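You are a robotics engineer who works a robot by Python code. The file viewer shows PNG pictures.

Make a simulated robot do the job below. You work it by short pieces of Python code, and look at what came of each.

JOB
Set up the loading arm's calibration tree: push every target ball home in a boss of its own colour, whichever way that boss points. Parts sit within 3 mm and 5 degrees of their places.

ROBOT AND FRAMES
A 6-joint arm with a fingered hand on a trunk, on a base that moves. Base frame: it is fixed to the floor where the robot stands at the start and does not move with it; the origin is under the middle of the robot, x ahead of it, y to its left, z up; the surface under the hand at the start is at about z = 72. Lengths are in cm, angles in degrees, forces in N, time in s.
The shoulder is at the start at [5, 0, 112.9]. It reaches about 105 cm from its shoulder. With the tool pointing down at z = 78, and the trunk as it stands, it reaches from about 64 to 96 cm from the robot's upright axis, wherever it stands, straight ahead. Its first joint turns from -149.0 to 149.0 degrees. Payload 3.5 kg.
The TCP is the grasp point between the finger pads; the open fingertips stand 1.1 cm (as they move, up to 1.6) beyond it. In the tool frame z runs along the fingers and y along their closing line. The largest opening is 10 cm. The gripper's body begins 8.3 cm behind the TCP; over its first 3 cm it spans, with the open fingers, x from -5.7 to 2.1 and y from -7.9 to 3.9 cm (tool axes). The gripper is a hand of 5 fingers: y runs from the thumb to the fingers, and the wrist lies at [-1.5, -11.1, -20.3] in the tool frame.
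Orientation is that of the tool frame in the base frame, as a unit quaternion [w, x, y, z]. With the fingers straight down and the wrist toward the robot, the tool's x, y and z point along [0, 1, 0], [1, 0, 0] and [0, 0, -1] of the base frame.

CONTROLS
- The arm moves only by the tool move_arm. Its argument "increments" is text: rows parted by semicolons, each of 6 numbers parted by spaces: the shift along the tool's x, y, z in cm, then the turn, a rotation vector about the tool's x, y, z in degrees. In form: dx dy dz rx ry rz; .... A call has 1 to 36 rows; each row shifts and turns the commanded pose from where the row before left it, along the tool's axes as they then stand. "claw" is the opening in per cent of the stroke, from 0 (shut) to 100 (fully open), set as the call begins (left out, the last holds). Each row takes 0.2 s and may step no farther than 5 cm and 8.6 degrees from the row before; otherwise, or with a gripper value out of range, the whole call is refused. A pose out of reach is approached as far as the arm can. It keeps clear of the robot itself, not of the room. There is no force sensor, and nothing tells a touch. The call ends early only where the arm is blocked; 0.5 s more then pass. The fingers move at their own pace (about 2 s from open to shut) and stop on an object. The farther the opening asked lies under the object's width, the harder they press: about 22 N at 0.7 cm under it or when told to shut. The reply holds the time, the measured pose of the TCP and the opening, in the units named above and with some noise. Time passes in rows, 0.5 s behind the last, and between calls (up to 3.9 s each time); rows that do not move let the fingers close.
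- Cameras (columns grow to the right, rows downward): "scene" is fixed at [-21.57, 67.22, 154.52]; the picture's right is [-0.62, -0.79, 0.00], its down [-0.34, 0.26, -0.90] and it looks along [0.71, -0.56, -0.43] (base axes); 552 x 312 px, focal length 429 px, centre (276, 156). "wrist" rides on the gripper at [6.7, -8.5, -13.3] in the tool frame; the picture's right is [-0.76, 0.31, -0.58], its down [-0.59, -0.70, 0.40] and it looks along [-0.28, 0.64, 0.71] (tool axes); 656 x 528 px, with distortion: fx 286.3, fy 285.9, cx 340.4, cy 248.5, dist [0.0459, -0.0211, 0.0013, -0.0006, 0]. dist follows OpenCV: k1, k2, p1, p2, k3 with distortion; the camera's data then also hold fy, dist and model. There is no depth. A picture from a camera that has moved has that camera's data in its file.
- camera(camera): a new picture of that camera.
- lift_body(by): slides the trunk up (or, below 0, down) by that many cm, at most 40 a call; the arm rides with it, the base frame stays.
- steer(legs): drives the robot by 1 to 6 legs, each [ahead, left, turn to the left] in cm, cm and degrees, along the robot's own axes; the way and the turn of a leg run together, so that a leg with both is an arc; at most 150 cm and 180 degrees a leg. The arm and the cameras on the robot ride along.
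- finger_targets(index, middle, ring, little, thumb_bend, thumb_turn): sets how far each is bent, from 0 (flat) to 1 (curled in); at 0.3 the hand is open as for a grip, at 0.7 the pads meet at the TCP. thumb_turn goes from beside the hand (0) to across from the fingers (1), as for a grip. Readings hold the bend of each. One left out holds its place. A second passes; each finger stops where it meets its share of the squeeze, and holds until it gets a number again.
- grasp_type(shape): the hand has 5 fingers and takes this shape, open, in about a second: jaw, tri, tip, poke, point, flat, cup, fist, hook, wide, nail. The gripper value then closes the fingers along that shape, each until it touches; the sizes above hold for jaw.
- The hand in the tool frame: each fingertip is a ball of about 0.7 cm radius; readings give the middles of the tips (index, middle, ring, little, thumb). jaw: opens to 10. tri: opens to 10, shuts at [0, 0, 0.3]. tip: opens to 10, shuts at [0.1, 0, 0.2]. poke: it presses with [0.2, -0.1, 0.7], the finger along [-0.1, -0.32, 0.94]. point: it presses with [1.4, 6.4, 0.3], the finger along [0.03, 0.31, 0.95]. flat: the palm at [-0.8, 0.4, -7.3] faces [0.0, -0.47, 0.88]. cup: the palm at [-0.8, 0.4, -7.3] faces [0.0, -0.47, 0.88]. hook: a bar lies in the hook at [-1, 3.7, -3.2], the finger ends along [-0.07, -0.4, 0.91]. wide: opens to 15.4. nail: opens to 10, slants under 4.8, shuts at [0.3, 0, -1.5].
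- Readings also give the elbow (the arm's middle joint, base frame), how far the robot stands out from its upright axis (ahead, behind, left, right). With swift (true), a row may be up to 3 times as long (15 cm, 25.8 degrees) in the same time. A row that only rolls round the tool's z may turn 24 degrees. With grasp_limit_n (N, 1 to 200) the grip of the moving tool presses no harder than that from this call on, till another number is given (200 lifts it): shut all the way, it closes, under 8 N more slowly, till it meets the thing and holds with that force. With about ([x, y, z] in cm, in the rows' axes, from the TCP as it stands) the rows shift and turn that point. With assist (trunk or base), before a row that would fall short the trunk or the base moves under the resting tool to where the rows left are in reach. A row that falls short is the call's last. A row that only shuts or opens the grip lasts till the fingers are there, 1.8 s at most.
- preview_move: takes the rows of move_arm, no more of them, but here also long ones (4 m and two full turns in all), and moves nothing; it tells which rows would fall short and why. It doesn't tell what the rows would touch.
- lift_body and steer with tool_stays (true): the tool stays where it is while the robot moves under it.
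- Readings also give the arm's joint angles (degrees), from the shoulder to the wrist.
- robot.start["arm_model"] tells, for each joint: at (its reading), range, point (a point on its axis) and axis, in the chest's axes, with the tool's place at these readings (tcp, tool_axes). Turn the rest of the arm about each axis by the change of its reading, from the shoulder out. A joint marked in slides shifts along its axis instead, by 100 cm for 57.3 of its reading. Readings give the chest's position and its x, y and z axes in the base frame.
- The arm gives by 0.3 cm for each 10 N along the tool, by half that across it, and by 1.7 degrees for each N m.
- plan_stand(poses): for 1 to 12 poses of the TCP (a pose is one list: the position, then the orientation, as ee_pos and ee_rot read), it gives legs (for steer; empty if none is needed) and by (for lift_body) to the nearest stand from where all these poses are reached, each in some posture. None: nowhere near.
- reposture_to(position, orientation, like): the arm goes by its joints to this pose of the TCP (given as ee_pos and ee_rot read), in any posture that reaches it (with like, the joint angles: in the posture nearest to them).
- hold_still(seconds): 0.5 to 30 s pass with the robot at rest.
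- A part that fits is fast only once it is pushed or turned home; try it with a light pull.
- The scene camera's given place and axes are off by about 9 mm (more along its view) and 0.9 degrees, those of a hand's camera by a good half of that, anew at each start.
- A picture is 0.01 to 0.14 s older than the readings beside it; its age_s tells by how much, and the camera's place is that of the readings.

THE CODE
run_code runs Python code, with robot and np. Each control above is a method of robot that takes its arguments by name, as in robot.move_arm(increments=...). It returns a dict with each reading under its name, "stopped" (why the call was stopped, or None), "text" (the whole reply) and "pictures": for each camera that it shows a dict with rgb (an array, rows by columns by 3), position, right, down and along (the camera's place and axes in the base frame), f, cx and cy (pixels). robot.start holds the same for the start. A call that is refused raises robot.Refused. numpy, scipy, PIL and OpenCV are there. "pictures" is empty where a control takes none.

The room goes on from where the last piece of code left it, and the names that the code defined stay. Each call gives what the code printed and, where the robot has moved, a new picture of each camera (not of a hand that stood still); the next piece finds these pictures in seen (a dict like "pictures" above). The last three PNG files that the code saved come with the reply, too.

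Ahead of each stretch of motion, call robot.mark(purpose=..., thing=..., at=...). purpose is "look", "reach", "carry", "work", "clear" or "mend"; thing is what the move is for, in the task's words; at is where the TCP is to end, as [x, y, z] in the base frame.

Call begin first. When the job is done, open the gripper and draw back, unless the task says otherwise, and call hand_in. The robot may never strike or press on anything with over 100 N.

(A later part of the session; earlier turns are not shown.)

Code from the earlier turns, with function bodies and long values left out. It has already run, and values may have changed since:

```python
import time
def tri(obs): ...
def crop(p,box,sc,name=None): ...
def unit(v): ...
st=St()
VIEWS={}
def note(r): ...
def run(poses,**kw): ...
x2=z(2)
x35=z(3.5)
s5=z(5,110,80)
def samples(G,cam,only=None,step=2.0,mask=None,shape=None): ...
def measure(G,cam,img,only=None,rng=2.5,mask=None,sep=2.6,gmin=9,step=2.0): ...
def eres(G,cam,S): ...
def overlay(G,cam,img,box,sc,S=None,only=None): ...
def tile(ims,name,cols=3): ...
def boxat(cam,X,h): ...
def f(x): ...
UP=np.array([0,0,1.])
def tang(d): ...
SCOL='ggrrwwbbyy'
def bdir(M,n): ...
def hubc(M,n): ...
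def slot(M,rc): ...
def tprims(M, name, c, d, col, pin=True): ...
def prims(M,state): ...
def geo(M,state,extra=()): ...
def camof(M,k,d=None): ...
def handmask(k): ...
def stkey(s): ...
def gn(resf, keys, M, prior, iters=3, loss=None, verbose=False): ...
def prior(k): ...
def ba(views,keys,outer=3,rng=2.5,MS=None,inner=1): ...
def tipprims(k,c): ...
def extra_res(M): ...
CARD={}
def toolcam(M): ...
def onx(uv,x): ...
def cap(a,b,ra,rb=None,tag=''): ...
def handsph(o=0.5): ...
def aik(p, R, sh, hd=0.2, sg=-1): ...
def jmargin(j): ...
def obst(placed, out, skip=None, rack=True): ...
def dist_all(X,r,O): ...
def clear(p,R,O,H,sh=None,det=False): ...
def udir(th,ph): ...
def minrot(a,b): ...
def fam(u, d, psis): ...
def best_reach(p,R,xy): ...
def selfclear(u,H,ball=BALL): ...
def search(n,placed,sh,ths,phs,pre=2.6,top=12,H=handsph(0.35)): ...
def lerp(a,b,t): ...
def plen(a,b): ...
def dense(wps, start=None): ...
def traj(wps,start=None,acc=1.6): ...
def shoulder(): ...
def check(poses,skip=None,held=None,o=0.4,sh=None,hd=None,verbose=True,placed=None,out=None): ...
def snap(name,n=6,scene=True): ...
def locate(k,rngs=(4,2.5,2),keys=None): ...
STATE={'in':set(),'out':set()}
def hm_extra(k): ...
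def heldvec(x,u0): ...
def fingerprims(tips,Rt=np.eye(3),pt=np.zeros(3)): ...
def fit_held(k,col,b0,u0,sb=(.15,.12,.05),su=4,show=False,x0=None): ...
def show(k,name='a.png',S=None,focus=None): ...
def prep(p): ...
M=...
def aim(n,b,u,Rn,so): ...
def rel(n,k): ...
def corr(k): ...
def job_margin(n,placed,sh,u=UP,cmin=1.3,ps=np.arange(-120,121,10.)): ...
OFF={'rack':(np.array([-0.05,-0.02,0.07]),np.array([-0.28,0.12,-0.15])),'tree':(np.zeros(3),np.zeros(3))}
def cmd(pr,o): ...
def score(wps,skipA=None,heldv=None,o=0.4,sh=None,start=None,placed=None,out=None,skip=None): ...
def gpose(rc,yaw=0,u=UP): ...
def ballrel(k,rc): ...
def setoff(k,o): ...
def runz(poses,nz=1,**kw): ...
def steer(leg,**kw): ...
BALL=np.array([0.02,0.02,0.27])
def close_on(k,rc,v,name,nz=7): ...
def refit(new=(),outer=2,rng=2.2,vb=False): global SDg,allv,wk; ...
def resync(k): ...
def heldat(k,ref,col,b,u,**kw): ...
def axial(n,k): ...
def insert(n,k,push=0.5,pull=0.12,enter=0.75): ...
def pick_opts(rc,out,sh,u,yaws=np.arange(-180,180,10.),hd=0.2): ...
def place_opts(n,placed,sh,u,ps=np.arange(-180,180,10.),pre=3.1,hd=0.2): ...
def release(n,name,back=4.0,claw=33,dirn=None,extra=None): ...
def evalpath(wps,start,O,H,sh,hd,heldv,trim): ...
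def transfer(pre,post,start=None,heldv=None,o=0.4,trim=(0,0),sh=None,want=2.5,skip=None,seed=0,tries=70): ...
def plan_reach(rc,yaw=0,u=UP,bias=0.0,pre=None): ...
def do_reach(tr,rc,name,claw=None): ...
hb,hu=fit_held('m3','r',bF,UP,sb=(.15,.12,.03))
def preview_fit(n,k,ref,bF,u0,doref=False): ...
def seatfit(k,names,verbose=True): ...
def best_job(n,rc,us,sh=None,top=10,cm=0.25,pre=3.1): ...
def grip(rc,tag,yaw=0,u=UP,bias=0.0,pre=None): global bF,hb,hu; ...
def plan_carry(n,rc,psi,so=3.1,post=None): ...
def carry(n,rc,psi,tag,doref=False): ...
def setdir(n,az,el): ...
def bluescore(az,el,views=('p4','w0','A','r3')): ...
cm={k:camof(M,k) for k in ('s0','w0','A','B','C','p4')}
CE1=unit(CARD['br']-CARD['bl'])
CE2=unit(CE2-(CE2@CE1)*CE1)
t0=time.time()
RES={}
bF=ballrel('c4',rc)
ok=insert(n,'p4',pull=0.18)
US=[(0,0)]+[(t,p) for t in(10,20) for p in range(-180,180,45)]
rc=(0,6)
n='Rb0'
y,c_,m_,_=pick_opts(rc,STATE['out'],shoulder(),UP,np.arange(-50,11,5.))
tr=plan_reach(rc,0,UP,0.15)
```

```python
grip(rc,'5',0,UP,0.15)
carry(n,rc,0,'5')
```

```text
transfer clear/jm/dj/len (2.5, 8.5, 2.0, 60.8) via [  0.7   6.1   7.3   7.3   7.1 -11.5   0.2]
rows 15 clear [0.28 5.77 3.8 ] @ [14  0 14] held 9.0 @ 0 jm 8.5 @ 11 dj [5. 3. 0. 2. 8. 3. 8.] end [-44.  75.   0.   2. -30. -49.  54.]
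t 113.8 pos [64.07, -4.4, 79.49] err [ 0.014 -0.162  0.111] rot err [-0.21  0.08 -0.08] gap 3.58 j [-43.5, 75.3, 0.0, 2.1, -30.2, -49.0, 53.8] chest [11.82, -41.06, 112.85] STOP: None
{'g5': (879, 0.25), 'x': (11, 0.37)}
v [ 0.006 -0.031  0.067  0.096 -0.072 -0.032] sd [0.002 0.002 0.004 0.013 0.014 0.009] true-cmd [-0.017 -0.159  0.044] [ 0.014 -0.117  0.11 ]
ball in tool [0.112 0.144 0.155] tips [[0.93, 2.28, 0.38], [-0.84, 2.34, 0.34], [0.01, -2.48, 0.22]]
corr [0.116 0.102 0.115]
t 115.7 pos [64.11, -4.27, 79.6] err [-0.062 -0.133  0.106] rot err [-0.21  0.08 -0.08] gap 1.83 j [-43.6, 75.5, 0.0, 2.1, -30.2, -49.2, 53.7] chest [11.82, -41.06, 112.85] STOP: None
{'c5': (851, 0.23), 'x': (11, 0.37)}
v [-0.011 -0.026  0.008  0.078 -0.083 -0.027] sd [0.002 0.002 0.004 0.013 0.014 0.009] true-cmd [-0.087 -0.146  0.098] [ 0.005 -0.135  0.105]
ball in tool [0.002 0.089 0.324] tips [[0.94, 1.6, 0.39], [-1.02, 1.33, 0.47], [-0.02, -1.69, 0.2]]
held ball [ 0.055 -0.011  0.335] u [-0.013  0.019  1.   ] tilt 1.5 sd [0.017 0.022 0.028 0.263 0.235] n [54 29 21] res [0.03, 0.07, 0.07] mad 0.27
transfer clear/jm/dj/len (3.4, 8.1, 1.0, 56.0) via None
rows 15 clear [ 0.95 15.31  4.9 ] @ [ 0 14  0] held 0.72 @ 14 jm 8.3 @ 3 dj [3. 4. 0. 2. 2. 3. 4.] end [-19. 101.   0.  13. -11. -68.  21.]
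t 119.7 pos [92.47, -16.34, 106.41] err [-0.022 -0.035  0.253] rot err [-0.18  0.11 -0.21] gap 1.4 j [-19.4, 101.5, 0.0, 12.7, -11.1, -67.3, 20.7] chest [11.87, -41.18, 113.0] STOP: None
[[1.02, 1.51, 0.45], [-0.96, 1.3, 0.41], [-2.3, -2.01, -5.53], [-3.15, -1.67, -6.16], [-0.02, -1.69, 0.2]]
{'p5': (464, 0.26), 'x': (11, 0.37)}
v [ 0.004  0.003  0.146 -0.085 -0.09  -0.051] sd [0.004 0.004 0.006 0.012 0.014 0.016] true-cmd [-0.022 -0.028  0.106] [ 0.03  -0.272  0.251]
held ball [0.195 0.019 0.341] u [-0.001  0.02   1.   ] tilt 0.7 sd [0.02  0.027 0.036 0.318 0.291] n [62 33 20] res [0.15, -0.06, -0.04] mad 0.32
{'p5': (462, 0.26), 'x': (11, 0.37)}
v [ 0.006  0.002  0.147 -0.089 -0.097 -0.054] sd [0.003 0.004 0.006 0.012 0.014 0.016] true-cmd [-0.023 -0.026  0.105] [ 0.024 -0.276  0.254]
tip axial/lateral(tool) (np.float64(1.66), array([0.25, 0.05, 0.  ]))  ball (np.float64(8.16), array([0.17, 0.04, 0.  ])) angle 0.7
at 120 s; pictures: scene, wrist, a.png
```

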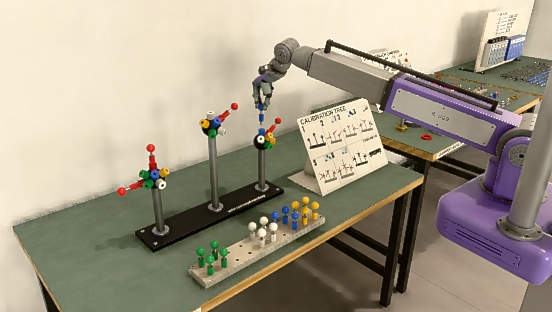

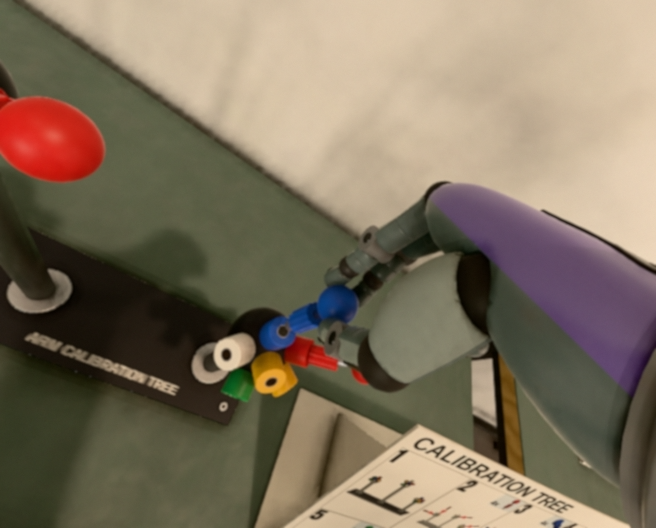

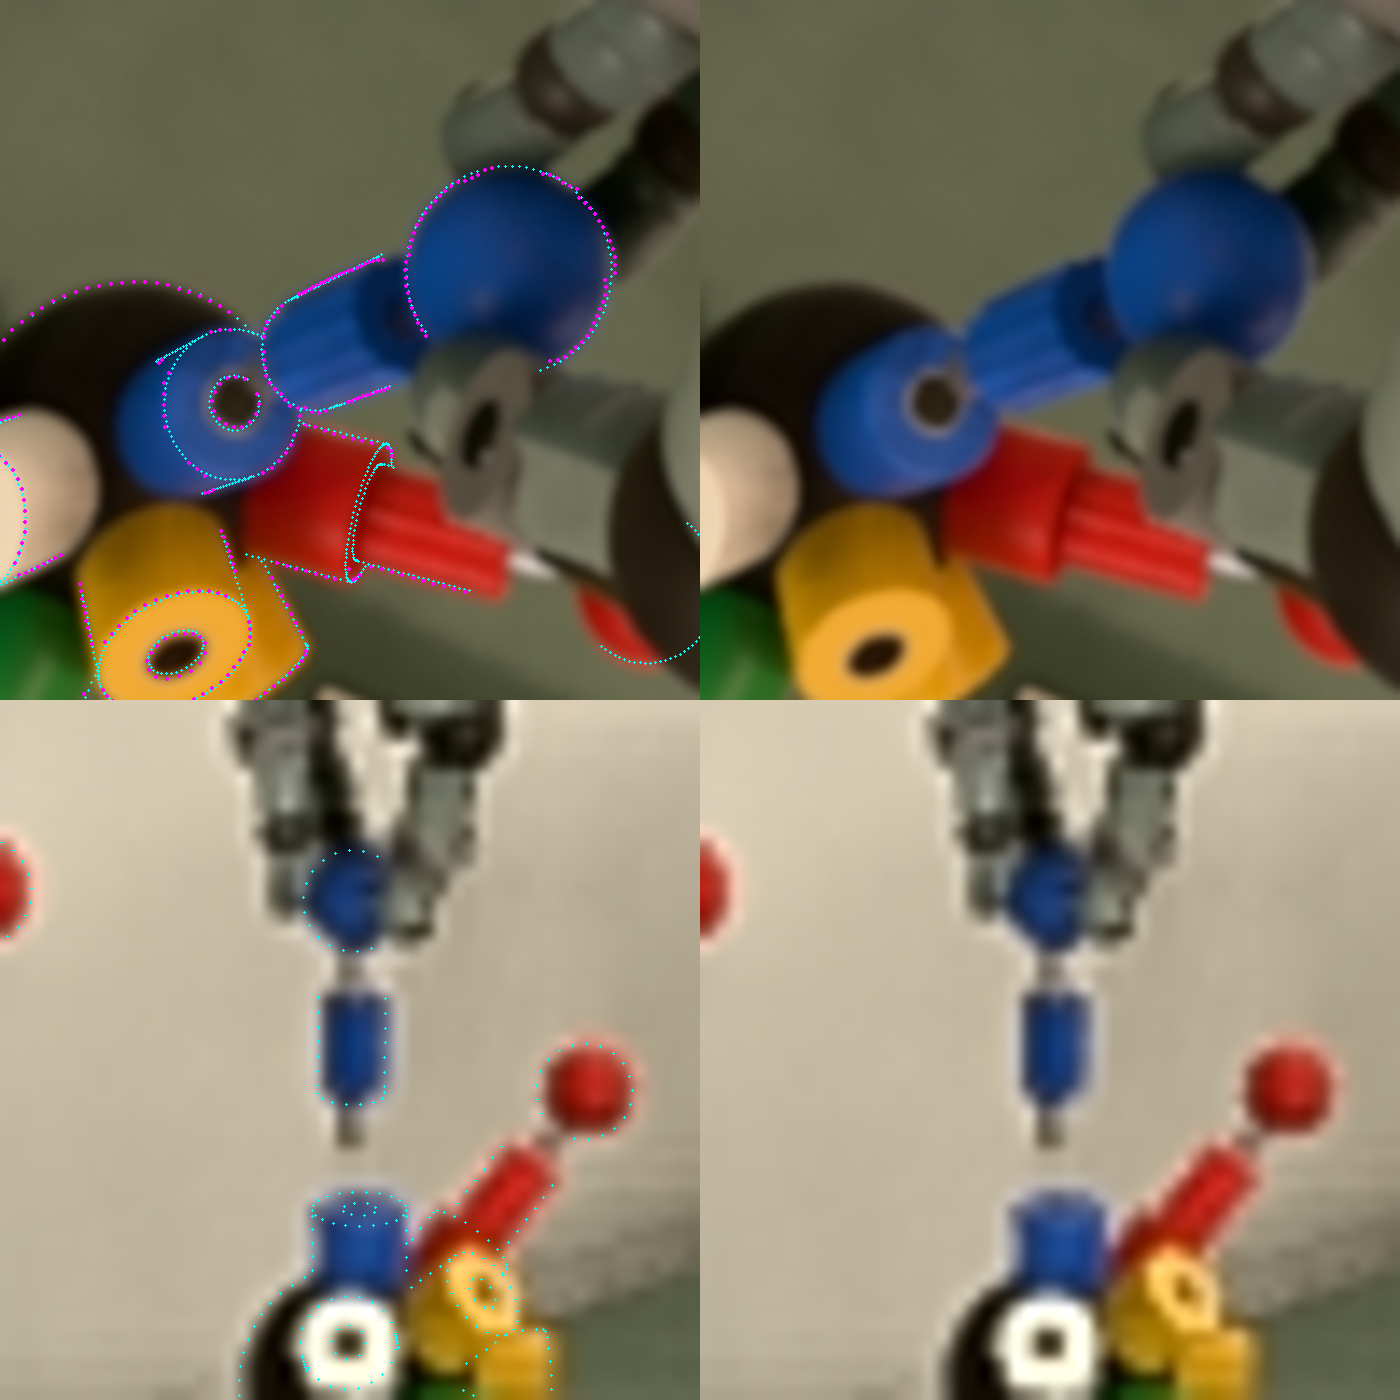

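```python
def finish(n,tag,back=4.0):
    ok=insert(n,'p'+tag,pull=0.18);print('OK' if ok else 'FAILED')
    if ok:
        zt=-st.R[:,2];release(n,'r'+tag,back=back,dirn=unit(zt+bdir(M,n)*0.3));seatfit('r'+tag+'_s',[n]);setoff('r'+tag,'tree')
    return ok
finish(n,'5')
res=best_job('Lb',(0,7),US,top=4);res=best_job('Mb',(0,7),US,top=4)
```

```text
t 121.0 pos [92.51, -16.54, 103.86] err [ 0.064 -0.079  0.092] rot err [-0.17  0.33 -0.21] gap 1.36 j [-19.4, 99.7, 0.0, 12.4, -11.5, -65.9, 21.0] chest [11.87, -41.18, 113.0] STOP: None
{'ip5': (440, 0.27), 'x': (11, 0.37)}
v [ 0.062 -0.096 -0.045  0.056 -0.092 -0.028] sd [0.003 0.004 0.005 0.013 0.014 0.016] true-cmd [-0.031 -0.018  0.14 ] [ 0.247 -0.116  0.231]
held ball [0.192 0.031 0.383] u [-0.013  0.03   0.999] tilt 0.9 sd [0.031 0.043 0.064 0.316 0.283] n [57 32 21] res [0.05, -0.28, 0.1] mad 0.32
tip axial/lateral(tool) (np.float64(-0.74), array([-0.05,  0.05, -0.  ]))  ball (np.float64(5.76), array([ 0.01,  0.  , -0.  ])) angle 0.7
give -0.16 standoff 0.75 lat 0.01
t 122.8 pos [92.47, -16.52, 103.31] err [ 0.026 -0.062  0.114] rot err [ 0.15 -0.15 -0.2 ] gap 1.36 j [-19.4, 99.2, 0.0, 12.5, -11.8, -65.7, 21.0] chest [11.89, -41.16, 112.98] STOP: None
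{'hp5': (434, 0.26), 'x': (11, 0.37)}
v [ 0.056 -0.04   0.091 -0.153  0.073 -0.064] sd [0.003 0.004 0.005 0.014 0.014 0.017] true-cmd [-0.017 -0.006  0.025] [-0.073 -0.     0.269]
held ball [0.187 0.044 0.423] u [-0.006  0.024  1.   ] tilt 0.4 sd [0.031 0.042 0.063 0.378 0.301] n [56 31 11] res [-0.03, -0.09, 0.75] mad 0.34
SEAT standoff 0.02 lat 0.03 tips [[1.15, 1.36, 0.36], [-0.96, 1.3, 0.41], [-2.3, -2.01, -5.53], [-3.15, -1.67, -6.16], [-0.02, -1.69, 0.2]]
OK
rows 3 clear [ 6.23 14.03 28.81] @ [0 0 0] held 9.0 @ 0 jm 31.5 @ 2 dj [0. 1. 0. 0. 0. 1. 0.] end [-20. 102.   0.  13. -12. -69.  21.]
t 125.0 pos [92.44, -16.73, 107.28] err [-0.095 -0.25   0.085] rot err [ 0.15 -0.15 -0.2 ] gap 3.63 j [-19.4, 102.4, 0.0, 12.9, -11.5, -68.9, 20.2] chest [11.86, -41.18, 113.0] STOP: None
[[0.86, 2.4, 0.32], [-0.91, 2.41, 0.28], [-2.35, -1.66, -4.02], [-3.23, -1.53, -4.95], [0.06, -2.52, 0.26]]
{'r5': (476, 0.3), 'x': (11, 0.37)}
v [ 0.14  -0.027 -0.036 -0.094  0.043 -0.06 ] sd [0.004 0.004 0.006 0.012 0.015 0.016] true-cmd [-0.121 -0.111  0.122] [-0.103  0.059  0.267]
seat Rb0 axial -0.10 lateral 0.02 sd 0.09 n 90
seat Rb0 axial 0.06 lateral 0.00 sd 0.14 n 18
cost th ph yaw c1 m1 psi c2 m2 ang
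[[   4.    10.  -180.    50.     0.5    7.1  -40.     3.8   11.5   48.4]
 [   4.    10.  -180.    50.     0.5    7.1  -30.     3.8   11.9   51.3]
 [   4.    10.  -135.   -40.     0.4    9.8  -20.     3.6   13.    74.8]
 [   4.1   10.   -90.   -50.     0.6   24.3  -30.     3.4   13.    88.4]]
cost th ph yaw c1 m1 psi c2 m2 ang
[[  3.2   0.    0.  -50.    0.5  23.2  30.    3.8  42.5  49.9]
 [  3.2   0.    0.  -50.    0.5  23.2  40.    3.8  39.5  47.8]
 [  3.2   0.    0.  -50.    0.5  23.2  20.    3.8  42.9  53.7]
 [  3.2   0.    0.  -50.    0.5  23.2  50.    3.8  34.4  47.7]]
at 125 s; pictures: scene, wrist, a.png
```

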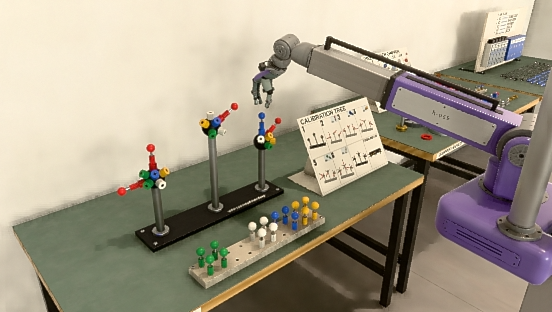

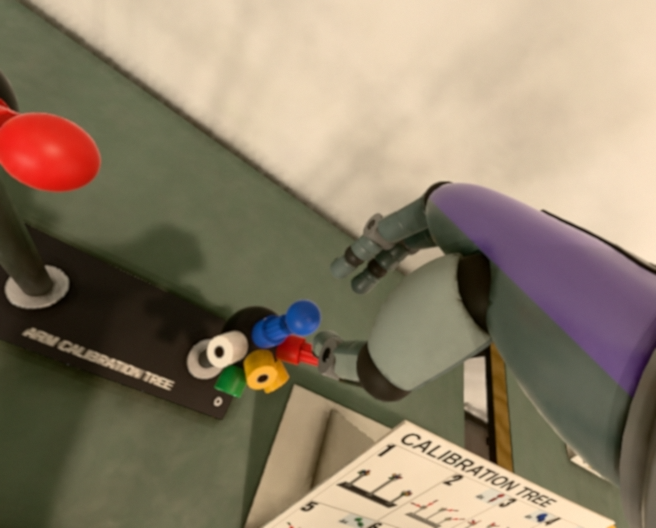

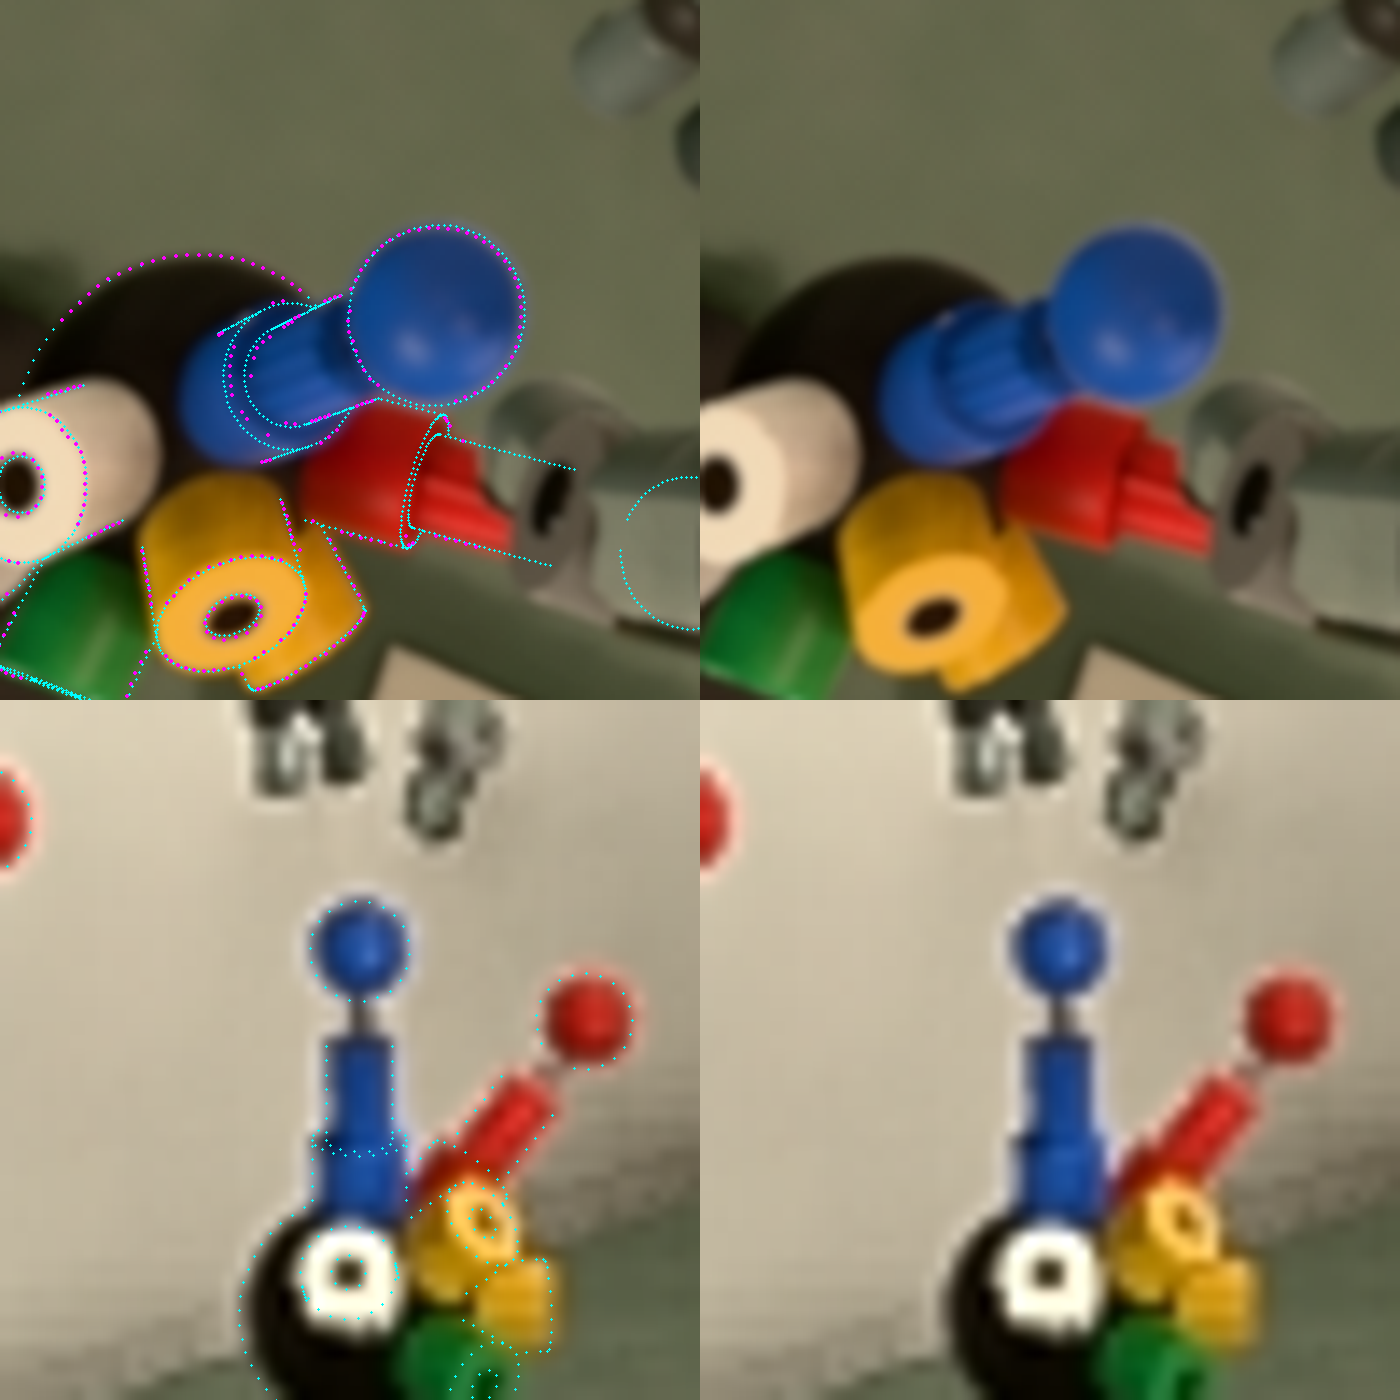

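```python
allb={(0,6),(0,7),(1,6),(1,7)}
for sh in(shoulder(),np.array([23,-41,112.9])):
  for u_ in[(50,-30),(55,-20),(60,-15),(65,-10),(70,0)]:
    u=udir(*u_)
    ps,c2,m2,Ri,j=place_opts('Rb1',STATE['in'],sh,u,np.arange(0,51,5.),pre=2.5);i=np.argmax(np.minimum(c2*4,m2));s_='%s %s place psi %d c %.1f m %.0f | '%(sh[:2].round(0),u_,ps[i],c2[i],m2[i])
    for rc_ in[(0,7),(1,7)]:
        y,c,m,_=pick_opts(rc_,(STATE['out']|allb)-{rc_},sh,u);ok=(c>0.5)&(m>3);s_+=str(rc_)+str([(int(a),round(float(b),1),int(e)) for a,b,e in zip(y[ok],c[ok],m[ok])])
    print(s_)
```

```text
[ 17. -41.] (50, -30) place psi 20 c 0.5 m 3 | (0, 7)[(-40, 1.4, 5), (-30, 1.9, 13), (-20, 2.2, 22), (-10, 2.5, 26), (0, 2.6, 15), (10, 2.3, 5)](1, 7)[(-40, 0.9, 7), (-30, 0.9, 16), (-20, 1.1, 24), (-10, 2.3, 29), (0, 2.6, 23), (10, 2.2, 13), (20, 1.6, 4), (140, 0.5, 13)]
[ 17. -41.] (55, -20) place psi 20 c 1.1 m 2 | (0, 7)[(-30, 1.6, 8), (-20, 2.2, 16), (-10, 2.3, 25), (0, 2.2, 24), (10, 2.3, 13), (20, 2.0, 3)](1, 7)[(-30, 0.8, 10), (-20, 0.7, 19), (-10, 1.4, 27), (0, 2.1, 29), (10, 2.3, 22), (20, 1.7, 11)]
[ 17. -41.] (60, -15) place psi 15 c 0.7 m 8 | (0, 7)[(-30, 0.9, 4), (-20, 1.5, 12), (-10, 1.7, 20), (0, 1.3, 28), (10, 1.4, 19), (20, 1.7, 9)](1, 7)[(-30, 0.7, 6), (-10, 0.7, 23), (0, 1.3, 29), (10, 1.4, 27), (20, 1.7, 17), (30, 1.2, 7)]
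[ 17. -41.] (65, -10) place psi 15 c 1.0 m 8 | (0, 7)[(-20, 0.7, 8), (-10, 0.9, 16), (0, 0.5, 25), (20, 0.9, 15), (30, 1.5, 4)](1, 7)[(0, 0.5, 28), (20, 0.9, 23), (30, 0.9, 12), (40, 0.8, 3)]
[ 17. -41.] (70, 0) place psi 15 c 1.7 m 7 | (0, 7)[(40, 1.2, 4)](1, 7)[(50, 0.5, 3)]
[ 23. -41.] (50, -30) place psi 30 c 2.3 m 11 | (0, 7)[(-30, 1.9, 9), (-20, 2.2, 17), (-10, 2.5, 16), (0, 2.6, 5)](1, 7)[(-40, 0.9, 4), (-30, 0.9, 12), (-20, 1.1, 20), (-10, 2.3, 23), (0, 2.6, 12), (140, 0.5, 12)]
[ 23. -41.] (55, -20) place psi 30 c 2.7 m 11 | (0, 7)[(-30, 1.6, 4), (-20, 2.2, 12), (-10, 2.3, 20), (0, 2.2, 14), (10, 2.3, 3)](1, 7)[(-30, 0.8, 7), (-20, 0.7, 15), (-10, 1.4, 23), (0, 2.1, 21), (10, 2.3, 11)]
[ 23. -41.] (60, -15) place psi 30 c 2.7 m 10 | (0, 7)[(-20, 1.5, 8), (-10, 1.7, 16), (0, 1.3, 20), (10, 1.4, 9)](1, 7)[(-30, 0.7, 3), (-10, 0.7, 19), (0, 1.3, 27), (10, 1.4, 17), (20, 1.7, 6)]
[ 23. -41.] (65, -10) place psi 30 c 2.6 m 10 | (0, 7)[(-20, 0.7, 4), (-10, 0.9, 12), (0, 0.5, 20), (20, 0.9, 5)](1, 7)[(0, 0.5, 24), (20, 0.9, 12)]
[ 23. -41.] (70, 0) place psi 25 c 2.9 m 15 | (0, 7)[](1, 7)[]
at 125 s; pictures: none, as the robot has not moved
```

```python
res=best_job('Lb',(1,6),US,top=6)
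```

```text
cost th ph yaw c1 m1 psi c2 m2 ang
[[   2.3   10.  -180.     0.     1.3   12.8  -30.     3.8   11.9   55.6]
 [   2.3   10.  -135.     0.     1.5    9.1  -20.     3.6   13.    51.1]
 [   2.3   10.  -135.   -10.     1.7   12.3  -20.     3.6   13.    55.4]
 [   2.3   10.  -180.   -10.     1.4   14.4  -30.     3.8   11.9   61.2]
 [   2.3   10.  -135.     0.     1.5    9.1  -30.     3.6   15.3   55.4]
 [   2.3    0.     0.     0.     2.    18.6  -40.     3.8    8.6   58.7]]
at 125 s; pictures: none, as the robot has not moved
```

```python
rc=(1,6);n='Lb'
grip(rc,'6',0,UP)
carry(n,rc,-40,'6')
```

```text
transfer clear/jm/dj/len (2.6, 19.9, 2.0, 51.5) via [ -2.2   2.1   7.1   3.7   7.4 -21.5   0.3]
rows 13 clear [ 2.06 16.32  3.92] @ [12  0 12] held 9.0 @ 0 jm 19.9 @ 9 dj [3. 4. 0. 1. 2. 5. 8.] end [-41.  76.   0.   4. -28. -49.  50.]
t 128.7 pos [68.63, -4.03, 79.63] err [ 0.071 -0.249  0.138] rot err [-0.04  0.09 -0.11] gap 3.61 j [-40.5, 76.6, 0.0, 4.0, -27.9, -48.8, 49.5] chest [11.95, -41.09, 112.96] STOP: None
{'g6': (1034, 0.24), 'x': (11, 0.37)}
v [ 0.095 -0.145 -0.057  0.123  0.013 -0.139] sd [0.001 0.002 0.003 0.012 0.017 0.008] true-cmd [-0.081 -0.166  0.196] [0.097 0.091 0.246]
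ball in tool [0.021 0.086 0.422] tips [[0.86, 2.4, 0.32], [-0.91, 2.41, 0.28], [0.07, -2.38, 0.28]]
corr [ 0.065  0.007 -0.152]
t 130.6 pos [68.64, -3.96, 79.51] err [ 0.016 -0.186  0.171] rot err [-0.04  0.09 -0.11] gap 2.16 j [-40.4, 76.4, 0.0, 4.1, -27.9, -48.6, 49.6] chest [11.95, -41.09, 112.96] STOP: None
t 131.1 pos [68.65, -3.96, 79.5] err [ 0.026 -0.186  0.161] rot err [-0.04  0.09 -0.11] gap 2.16 j [-40.4, 76.4, 0.0, 4.1, -27.9, -48.6, 49.6] chest [11.95, -41.09, 112.96] STOP: None
t 131.6 pos [68.64, -3.96, 79.5] err [ 0.016 -0.186  0.161] rot err [-0.04  0.09 -0.11] gap 2.01 j [-40.4, 76.4, 0.0, 4.1, -27.9, -48.6, 49.6] chest [11.95, -41.09, 112.96] STOP: None
{'c6': (993, 0.26), 'x': (11, 0.37)}
v [ 0.041 -0.074  0.008  0.102  0.015 -0.132] sd [0.001 0.002 0.003 0.013 0.016 0.008] true-cmd [-0.061 -0.151  0.153] [0.1   0.07  0.239]
ball in tool [ 0.007 -0.002  0.227] tips [[0.83, 1.52, 0.28], [-0.81, 1.61, 0.3], [-0.01, -1.57, 0.18]]
held ball [-0.016  0.104  0.224] u [-0.002  0.     1.   ] tilt 0.2 sd [0.018 0.025 0.028 0.284 0.268] n [57 30 21] res [0.03, -0.1, 0.04] mad 0.24
transfer clear/jm/dj/len (4.9, 11.4, 1.3, 57.5) via None
rows 15 clear [ 2.11 25.91  4.76] @ [0 0 0] held 0.63 @ 14 jm 11.4 @ 14 dj [3. 3. 0. 2. 5. 3. 2.] end [-57.  89.   0.  17. -66. -43.  34.]
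t 135.1 pos [79.83, 28.15, 101.77] err [-0.136 -0.056  0.055] rot err [-0.2  -0.06  0.08] gap 1.78 j [-56.6, 89.3, 0.0, 16.7, -66.3, -43.3, 33.9] chest [11.89, -40.87, 112.83] STOP: None
[[0.83, 1.52, 0.28], [-0.81, 1.61, 0.3], [-2.27, -1.84, -5.6], [-3.15, -1.7, -6.31], [-0.01, -1.57, 0.18]]
{'p6': (500, 0.29), 'x': (11, 0.37)}
v [-0.056  0.053 -0.059  0.075  0.145  0.067] sd [0.007 0.01  0.011 0.036 0.024 0.025] true-cmd [-0.125 -0.047  0.15 ] [ 0.206 -0.061  0.011]
held ball [-0.041  0.061  0.202] u [-0.005  0.014  1.   ] tilt 0.8 sd [0.02  0.029 0.034 0.266 0.253] n [57 29 21] res [-0.08, -0.21, -0.04] mad 0.34
{'p6': (500, 0.29), 'x': (11, 0.37)}
v [-0.056  0.052 -0.059  0.075  0.144  0.067] sd [0.007 0.01  0.011 0.036 0.024 0.025] true-cmd [-0.125 -0.047  0.15 ] [ 0.206 -0.062  0.011]
tip axial/lateral(tool) (np.float64(1.68), array([-0.02,  0.11,  0.  ]))  ball (np.float64(8.18), array([0.  , 0.01, 0.  ])) angle 0.9
at 135 s; pictures: scene, wrist, a.png
```

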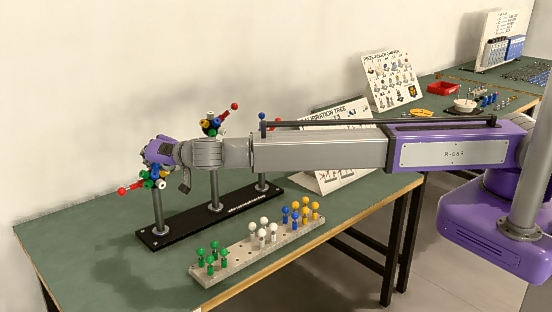

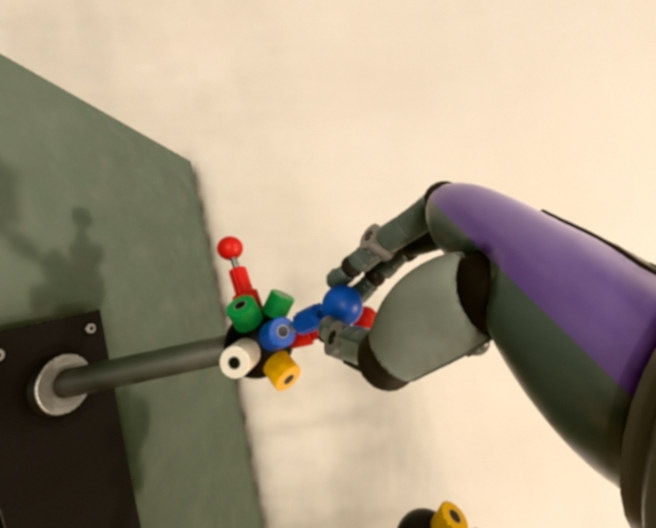

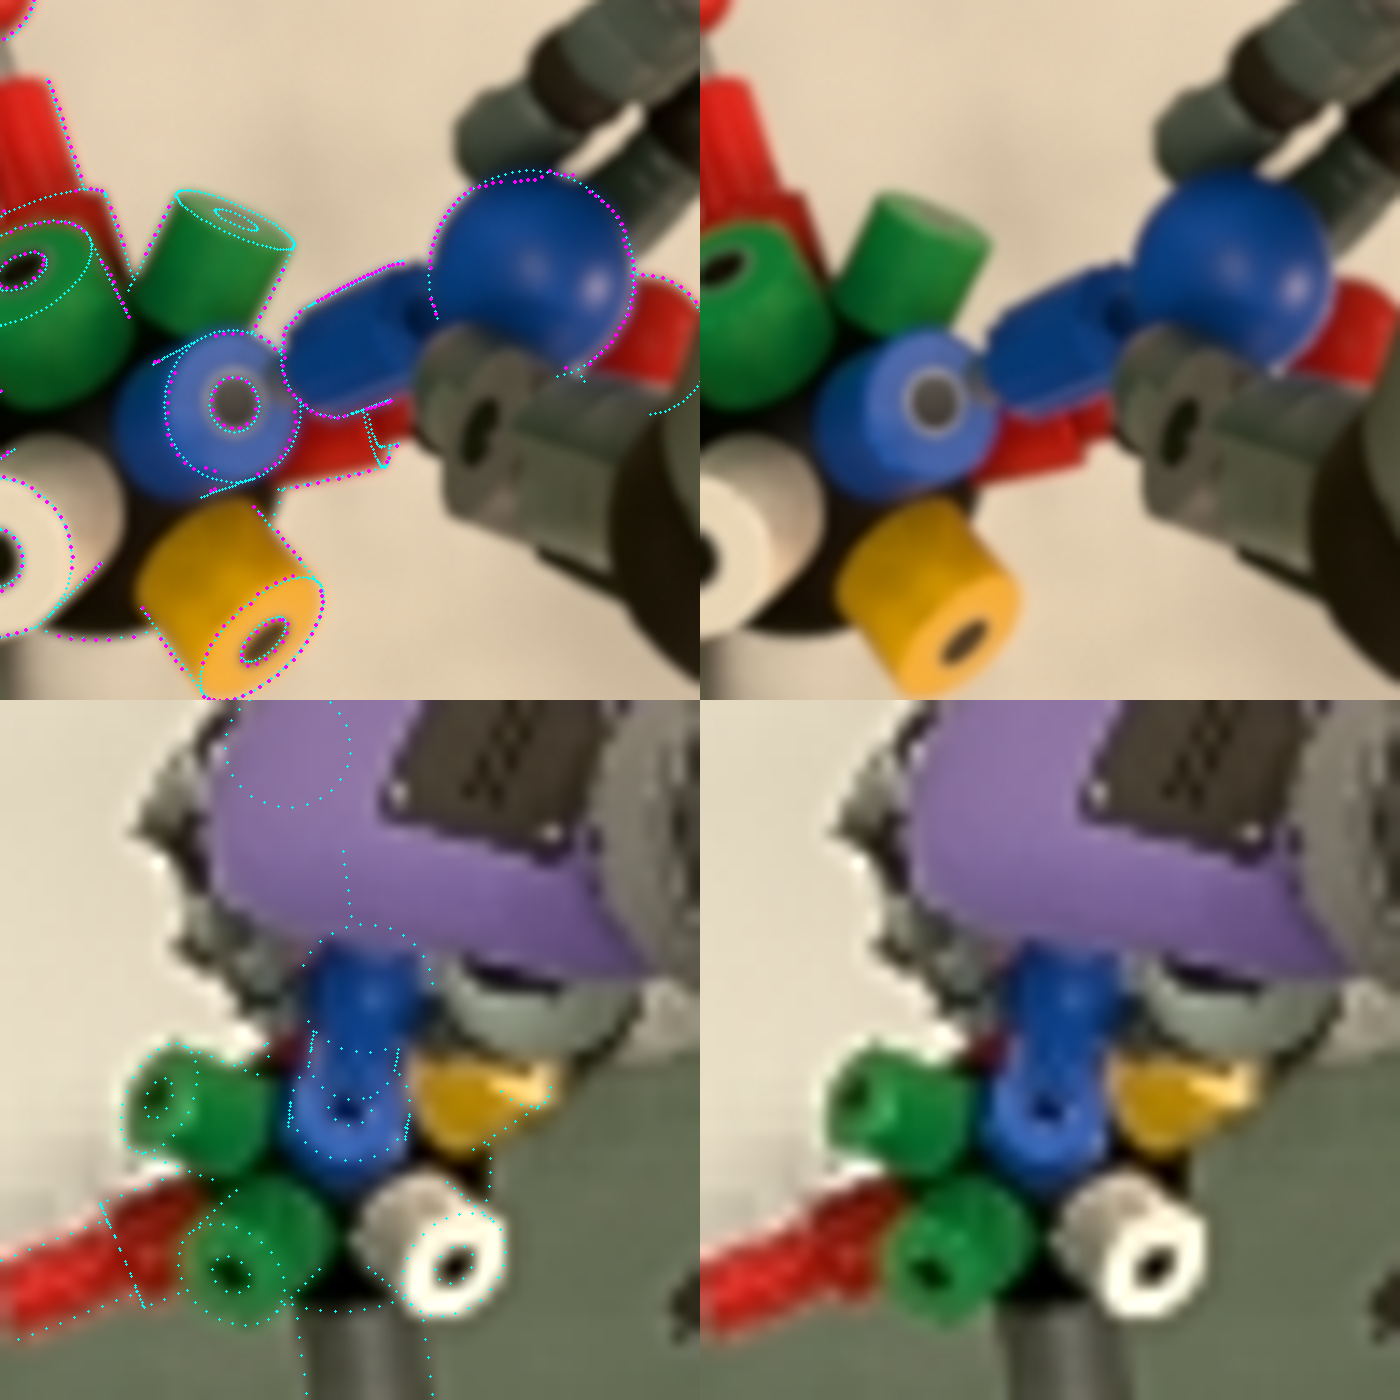

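```python
src=r'''
def sep(r): t=np.array(r['fingertips']);return (t[0,1]+t[1,1])/2-t[4,1]
def close_on(k,rc,v,name,nz=7):
    c=camof(M,k);dl=c['tR']@(v-BALL);print('corr',dl)
    r=run([(st.p+dl,st.R.copy())]*nz,claw=0)
    for _ in range(2):
        if sep(r)>3.4: r=robot.hold_still(seconds=0.5);note(r)
    snap(name);c,S_=locate(name);v=ballrel(name,rc);return v
def grip(rc,tag,yaw=0,u=UP,bias=0.0,pre=None,tr=None):
    global bF,hb,hu
    tr=plan_reach(rc,yaw,u,bias,pre) if tr is None else tr;cc=check(tr,skip=rc,verbose=False);assert cc[0]>0.15 and cc[2]>0.5,cc
    v=do_reach(tr,rc,'g'+tag);assert st.last['stopped'] is None and np.linalg.norm(v-BALL)<0.55
    bF=close_on('g'+tag,rc,v,'c'+tag);u0=camof(M,'c'+tag)['tR'].T@(-UP);hb,hu=fit_held('c'+tag,SCOL[rc[1]],bF,u0,sb=(.15,.12,.03),su=1.5)
    assert 2.6<sep(st.last)<3.42
'''
exec(src);open('cycle.py','a').write(src)
finish(n,'6')
res=best_job('Mb',(1,7),US,top=6)
y,c_,m_,_=pick_opts((1,7),STATE['out'],shoulder(),UP,np.arange(-90,11,10.));print(np.c_[y,c_,m_].T)
```

```text
t 136.2 pos [81.56, 27.6, 100.16] err [-0.109 -0.129  0.074] rot err [-0.26 -0.1   0.17] gap 1.78 j [-55.3, 88.3, 0.0, 17.1, -65.9, -42.2, 33.8] chest [11.89, -40.87, 112.83] STOP: None
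{'ip6': (489, 0.3), 'x': (11, 0.37)}
v [-0.042  0.145 -0.078  0.049  0.111 -0.121] sd [0.007 0.009 0.01  0.036 0.024 0.027] true-cmd [-0.062 -0.043  0.212] [ 0.123 -0.151  0.095]
held ball [-0.045  0.099  0.24 ] u [-0.006  0.019  1.   ] tilt 0.3 sd [0.031 0.042 0.057 0.485 0.376] n [55 29 13] res [0.05, -0.22, 0.34] mad 0.33
tip axial/lateral(tool) (np.float64(-0.77), array([-0.08,  0.15, -0.  ]))  ball (np.float64(5.73), array([-0.06,  0.1 , -0.  ])) angle 0.4
give -0.02 standoff 0.71 lat 0.12
t 138.1 pos [81.99, 27.5, 99.66] err [-0.057 -0.125 -0.066] rot err [-0.33  0.1  -0.2 ] gap 1.77 j [-55.0, 88.0, 0.0, 17.2, -66.1, -41.7, 34.1] chest [11.91, -40.82, 112.82] STOP: None
{'hp6': (488, 0.29), 'x': (11, 0.37)}
v [-0.038  0.108 -0.031  0.081  0.022  0.152] sd [0.007 0.008 0.012 0.034 0.026 0.026] true-cmd [ 0.001 -0.071  0.023] [ 0.144 -0.081  0.235]
held ball [0.005 0.038 0.207] u [0.003 0.006 1.   ] tilt 0.7 sd [0.032 0.043 0.059 0.378 0.315] n [57 26  9] res [0.05, 0.06, -2.02] mad 0.32
SEAT standoff 0.04 lat 0.06 tips [[0.83, 1.52, 0.28], [-0.81, 1.61, 0.3], [-2.27, -1.84, -5.6], [-3.15, -1.7, -6.31], [-0.01, -1.57, 0.18]]
OK
rows 3 clear [ 5.04 45.59 24.09] @ [0 0 0] held 9.0 @ 0 jm 10.0 @ 0 dj [1. 1. 0. 0. 0. 1. 1.] end [-57.  90.   0.  17. -65. -45.  32.]
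t 140.2 pos [79.04, 28.07, 102.71] err [-0.201 -0.363  0.249] rot err [-0.34 -0.04 -0.06] gap 3.52 j [-57.1, 90.1, 0.0, 16.6, -65.0, -44.6, 32.6] chest [11.88, -40.87, 112.83] STOP: None
[[0.78, 2.33, 0.33], [-0.91, 2.31, 0.29], [-2.34, -1.7, -4.11], [-3.31, -1.52, -4.89], [0.06, -2.52, 0.25]]
{'r6': (555, 0.28), 'x': (11, 0.37)}
v [ 0.118  0.156  0.042 -0.031  0.154 -0.002] sd [0.007 0.01  0.011 0.032 0.022 0.023] true-cmd [-0.124 -0.182  0.214] [ 0.166 -0.171  0.315]
seat Lb axial -0.01 lateral 0.04 sd 0.08 n 82
seat Lb axial -0.11 lateral 0.01 sd 0.33 n 20
cost th ph yaw c1 m1 psi c2 m2 ang
[[  2.6  10.   90.   50.    1.2  23.  -50.    3.5  22.7  47.7]
 [  2.6  10.  135.   50.    1.   23.9 -50.    3.5  22.7  47.5]
 [  2.6  10.  135.   50.    1.   23.9 -40.    3.5  19.   48.7]
 [  2.6  10.   90.   50.    1.2  23.  -40.    3.5  22.3  49.4]
 [  2.6  10.   45.   50.    1.1  16.7 -60.    3.5  17.8  47.6]
 [  2.6   0.    0.   50.    0.8  13.5 -60.    3.8  14.   47.8]]
[[-90.    -80.    -70.    -60.    -50.    -40.    -30.    -20.    -10.      0.     10.   ]
 [  0.451   0.221   0.156   0.244   0.469   0.803   0.372  -0.117  -0.548  -0.765  -0.669]
 [  7.393  12.392  17.866  23.743  29.943  27.063  21.794  17.118  13.237  10.33    8.546]]
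at 140 s; pictures: scene, wrist, a.png
```

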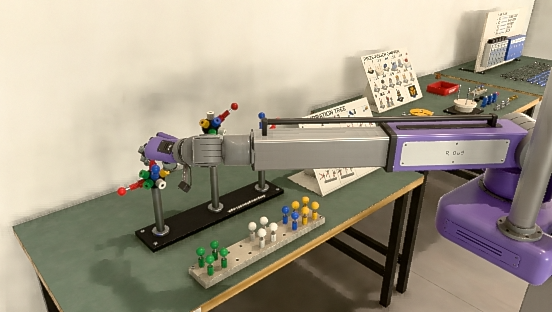

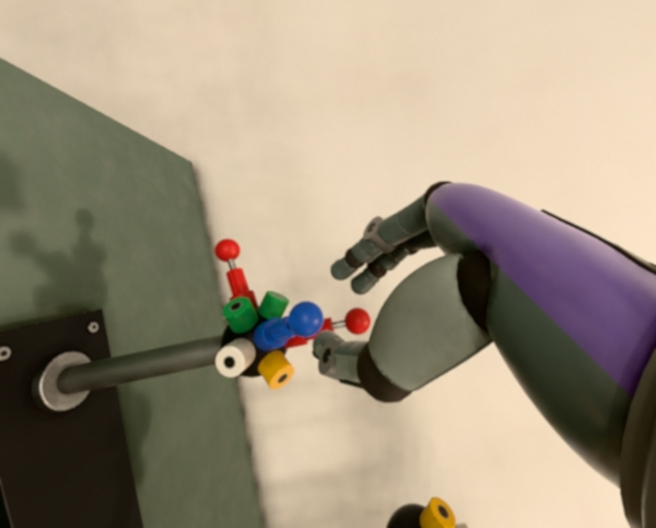

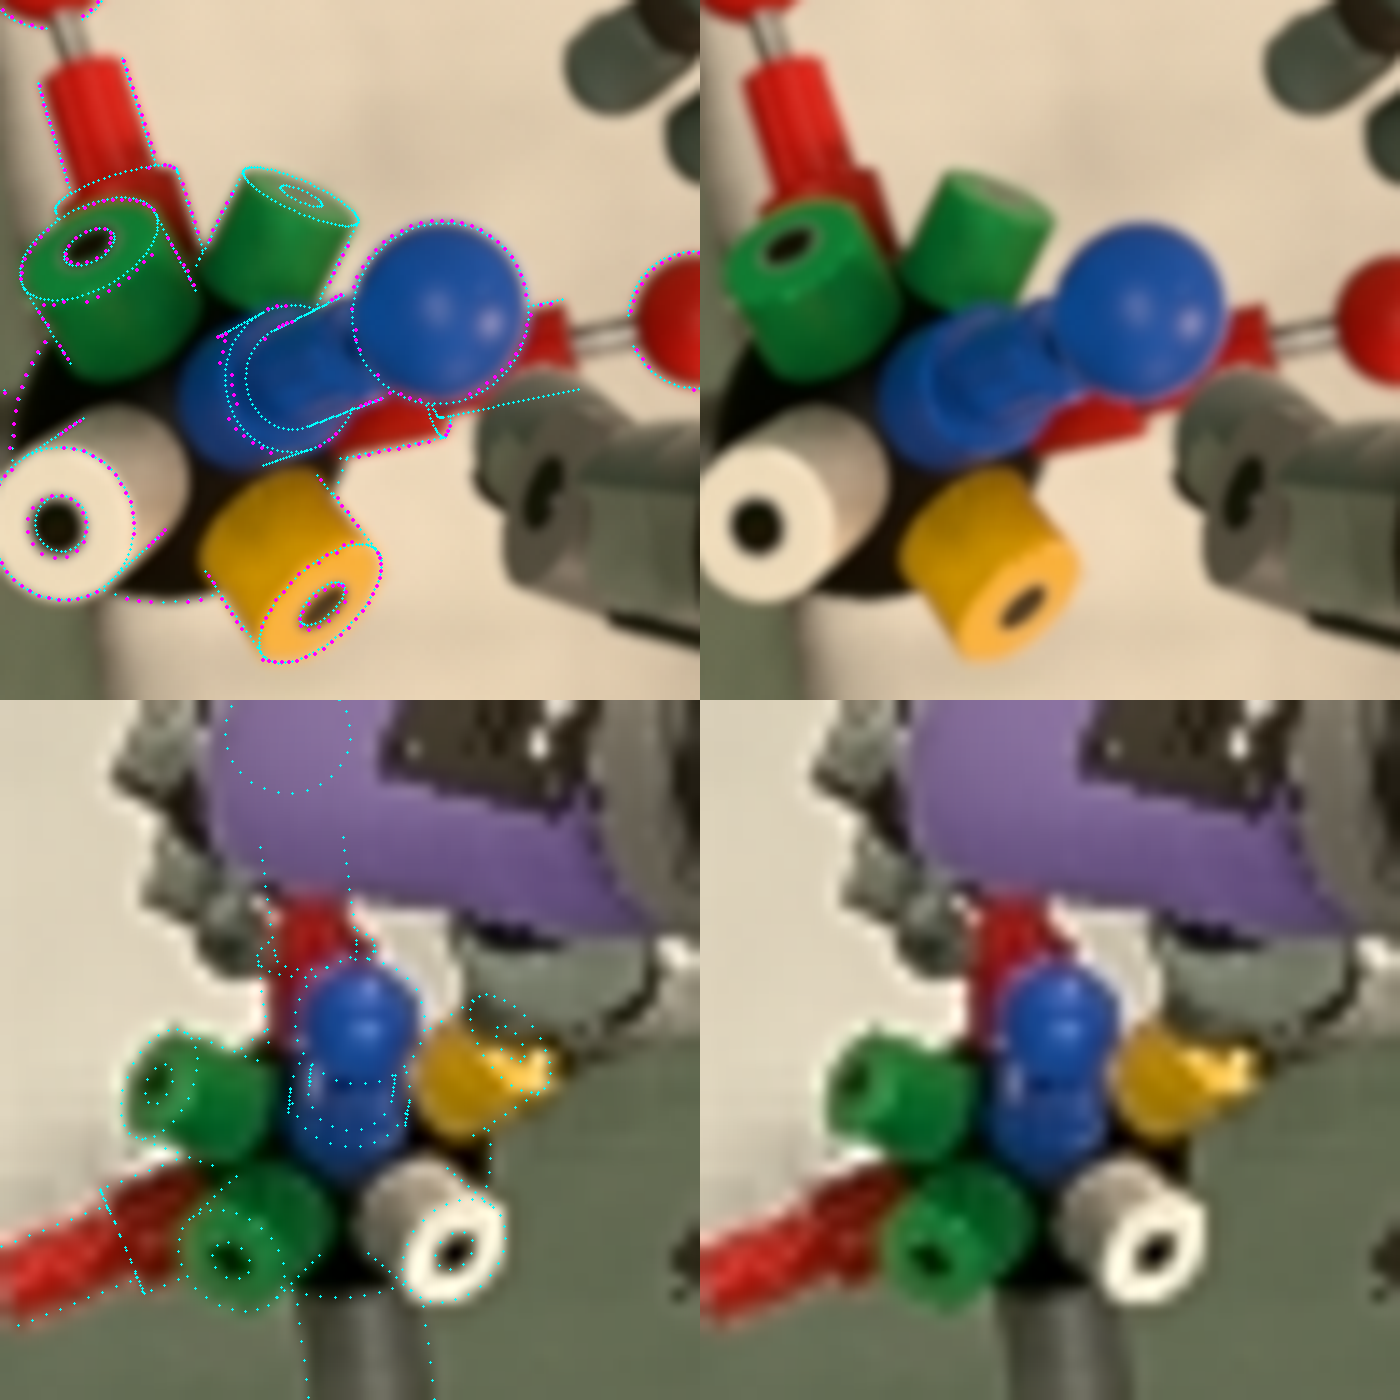

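```python
y,c_,m_,_=pick_opts((1,7),STATE['out'],shoulder(),UP,np.arange(35,61,5.));print(np.c_[y,c_,m_].T)
ps,c2,m2,Ri,j=place_opts('Mb',STATE['in'],shoulder(),UP,np.arange(-60,21,10.));print(np.c_[ps,c2,m2].T)
rc=(1,7);n='Mb'
grip(rc,'7',47,UP)
carry(n,rc,-50,'7')
```

```text
[[35.    40.    45.    50.    55.    60.   ]
 [ 0.47   0.721  0.796  0.787  0.766  0.521]
 [ 9.453 10.544 11.913 13.543 15.413 17.502]]
[[-60.    -50.    -40.    -30.    -20.    -10.      0.     10.     20.   ]
 [  3.841   3.841   3.841   3.841   3.841   3.841   3.841   3.841   3.841]
 [ 14.046   9.93    9.348  12.643  18.427  25.35   32.668  39.429  42.693]]
transfer clear/jm/dj/len (2.8, 11.8, 2.6, 57.7) via [-1.5  0.8  2.7  0.9 -7.5  0.1  0.2]
rows 15 clear [ 0.89 20.84  3.76] @ [14 14 14] held 9.0 @ 0 jm 13.6 @ 11 dj [ 4.  3.  0.  2. 11.  3.  9.] end [-26.  76.   0.   3.  21. -43. -36.]
t 143.5 pos [68.91, -8.56, 79.39] err [-0.079 -0.197  0.053] rot err [ 0.05 -0.02 -0.05] gap 3.52 j [-26.5, 75.7, 0.0, 3.0, 21.2, -43.2, -36.0] chest [11.91, -41.08, 112.92] STOP: None
{'g7': (1132, 0.24), 'x': (11, 0.37)}
v [ 0.026  0.083  0.085  0.009 -0.052  0.027] sd [0.002 0.002 0.003 0.015 0.016 0.008] true-cmd [-0.047 -0.116 -0.032] [-0.089 -0.014  0.02 ]
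ball in tool [ 0.016 -0.04   0.042] tips [[0.78, 2.33, 0.33], [-0.91, 2.31, 0.29], [0.06, -2.52, 0.25]]
corr [-0.035 -0.048  0.228]
t 145.4 pos [69.01, -8.47, 79.65] err [ 0.056 -0.059  0.085] rot err [ 0.05 -0.02 -0.05] gap 1.39 j [-26.5, 76.0, 0.0, 3.0, 21.1, -43.6, -35.8] chest [11.9, -41.08, 112.92] STOP: None
{'c7': (1099, 0.24), 'x': (11, 0.37)}
v [ 0.015 -0.084  0.03   0.027 -0.036  0.038] sd [0.002 0.002 0.003 0.015 0.016 0.008] true-cmd [-0.009 -0.115  0.055] [-0.093  0.009  0.009]
ball in tool [ 0.048 -0.005  0.357] tips [[0.92, 1.35, 0.46], [-0.83, 1.57, 0.29], [-0.03, -1.69, 0.22]]
held ball [ 0.024 -0.085  0.377] u [-0.009  0.023  1.   ] tilt 1.4 sd [0.017 0.028 0.028 0.741 0.506] n [61 33  5] res [0.18, 0.13, 0.36] mad 0.29
transfer clear/jm/dj/len (5.1, 11.9, 1.5, 48.9) via None
rows 14 clear [ 1.37 21.21  4.94] @ [0 0 0] held 0.53 @ 13 jm 11.9 @ 6 dj [2. 3. 0. 1. 6. 4. 3.] end [-37.  99.   0.   6. -17. -25. -15.]
t 148.9 pos [81.07, 4.01, 112.95] err [-0.167 -0.116  0.129] rot err [ 0.05 -0.13 -0.09] gap 1.39 j [-37.4, 99.5, 0.0, 5.8, -16.5, -25.4, -15.9] chest [11.91, -41.05, 112.92] STOP: None
[[0.92, 1.22, 0.42], [-0.96, 1.41, 0.24], [-2.33, -1.84, -5.51], [-3.23, -1.76, -6.15], [-0.03, -1.69, 0.22]]
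{'p7': (670, 0.24), 'x': (11, 0.37)}
v [-0.066  0.069  0.045 -0.005  0.298 -0.   ] sd [0.01  0.008 0.011 0.042 0.028 0.019] true-cmd [-0.069 -0.105  0.166] [-0.013  0.151  0.124]
held ball [-0.038 -0.089  0.374] u [-0.025  0.027  0.999] tilt 0.9 sd [0.019 0.028 0.034 0.282 0.245] n [52 31 18] res [0.13, -0.04, 0.04] mad 0.20
{'p7': (672, 0.23), 'x': (11, 0.37)}
v [-0.066  0.069  0.044 -0.002  0.298  0.   ] sd [0.01  0.008 0.011 0.042 0.028 0.019] true-cmd [-0.069 -0.105  0.167] [-0.015  0.153  0.122]
tip axial/lateral(tool) (np.float64(1.55), array([-0.11,  0.03, -0.  ]))  ball (np.float64(8.05), array([-0.02,  0.05, -0.  ])) angle 0.9
at 149 s; pictures: scene, wrist, a.png
```

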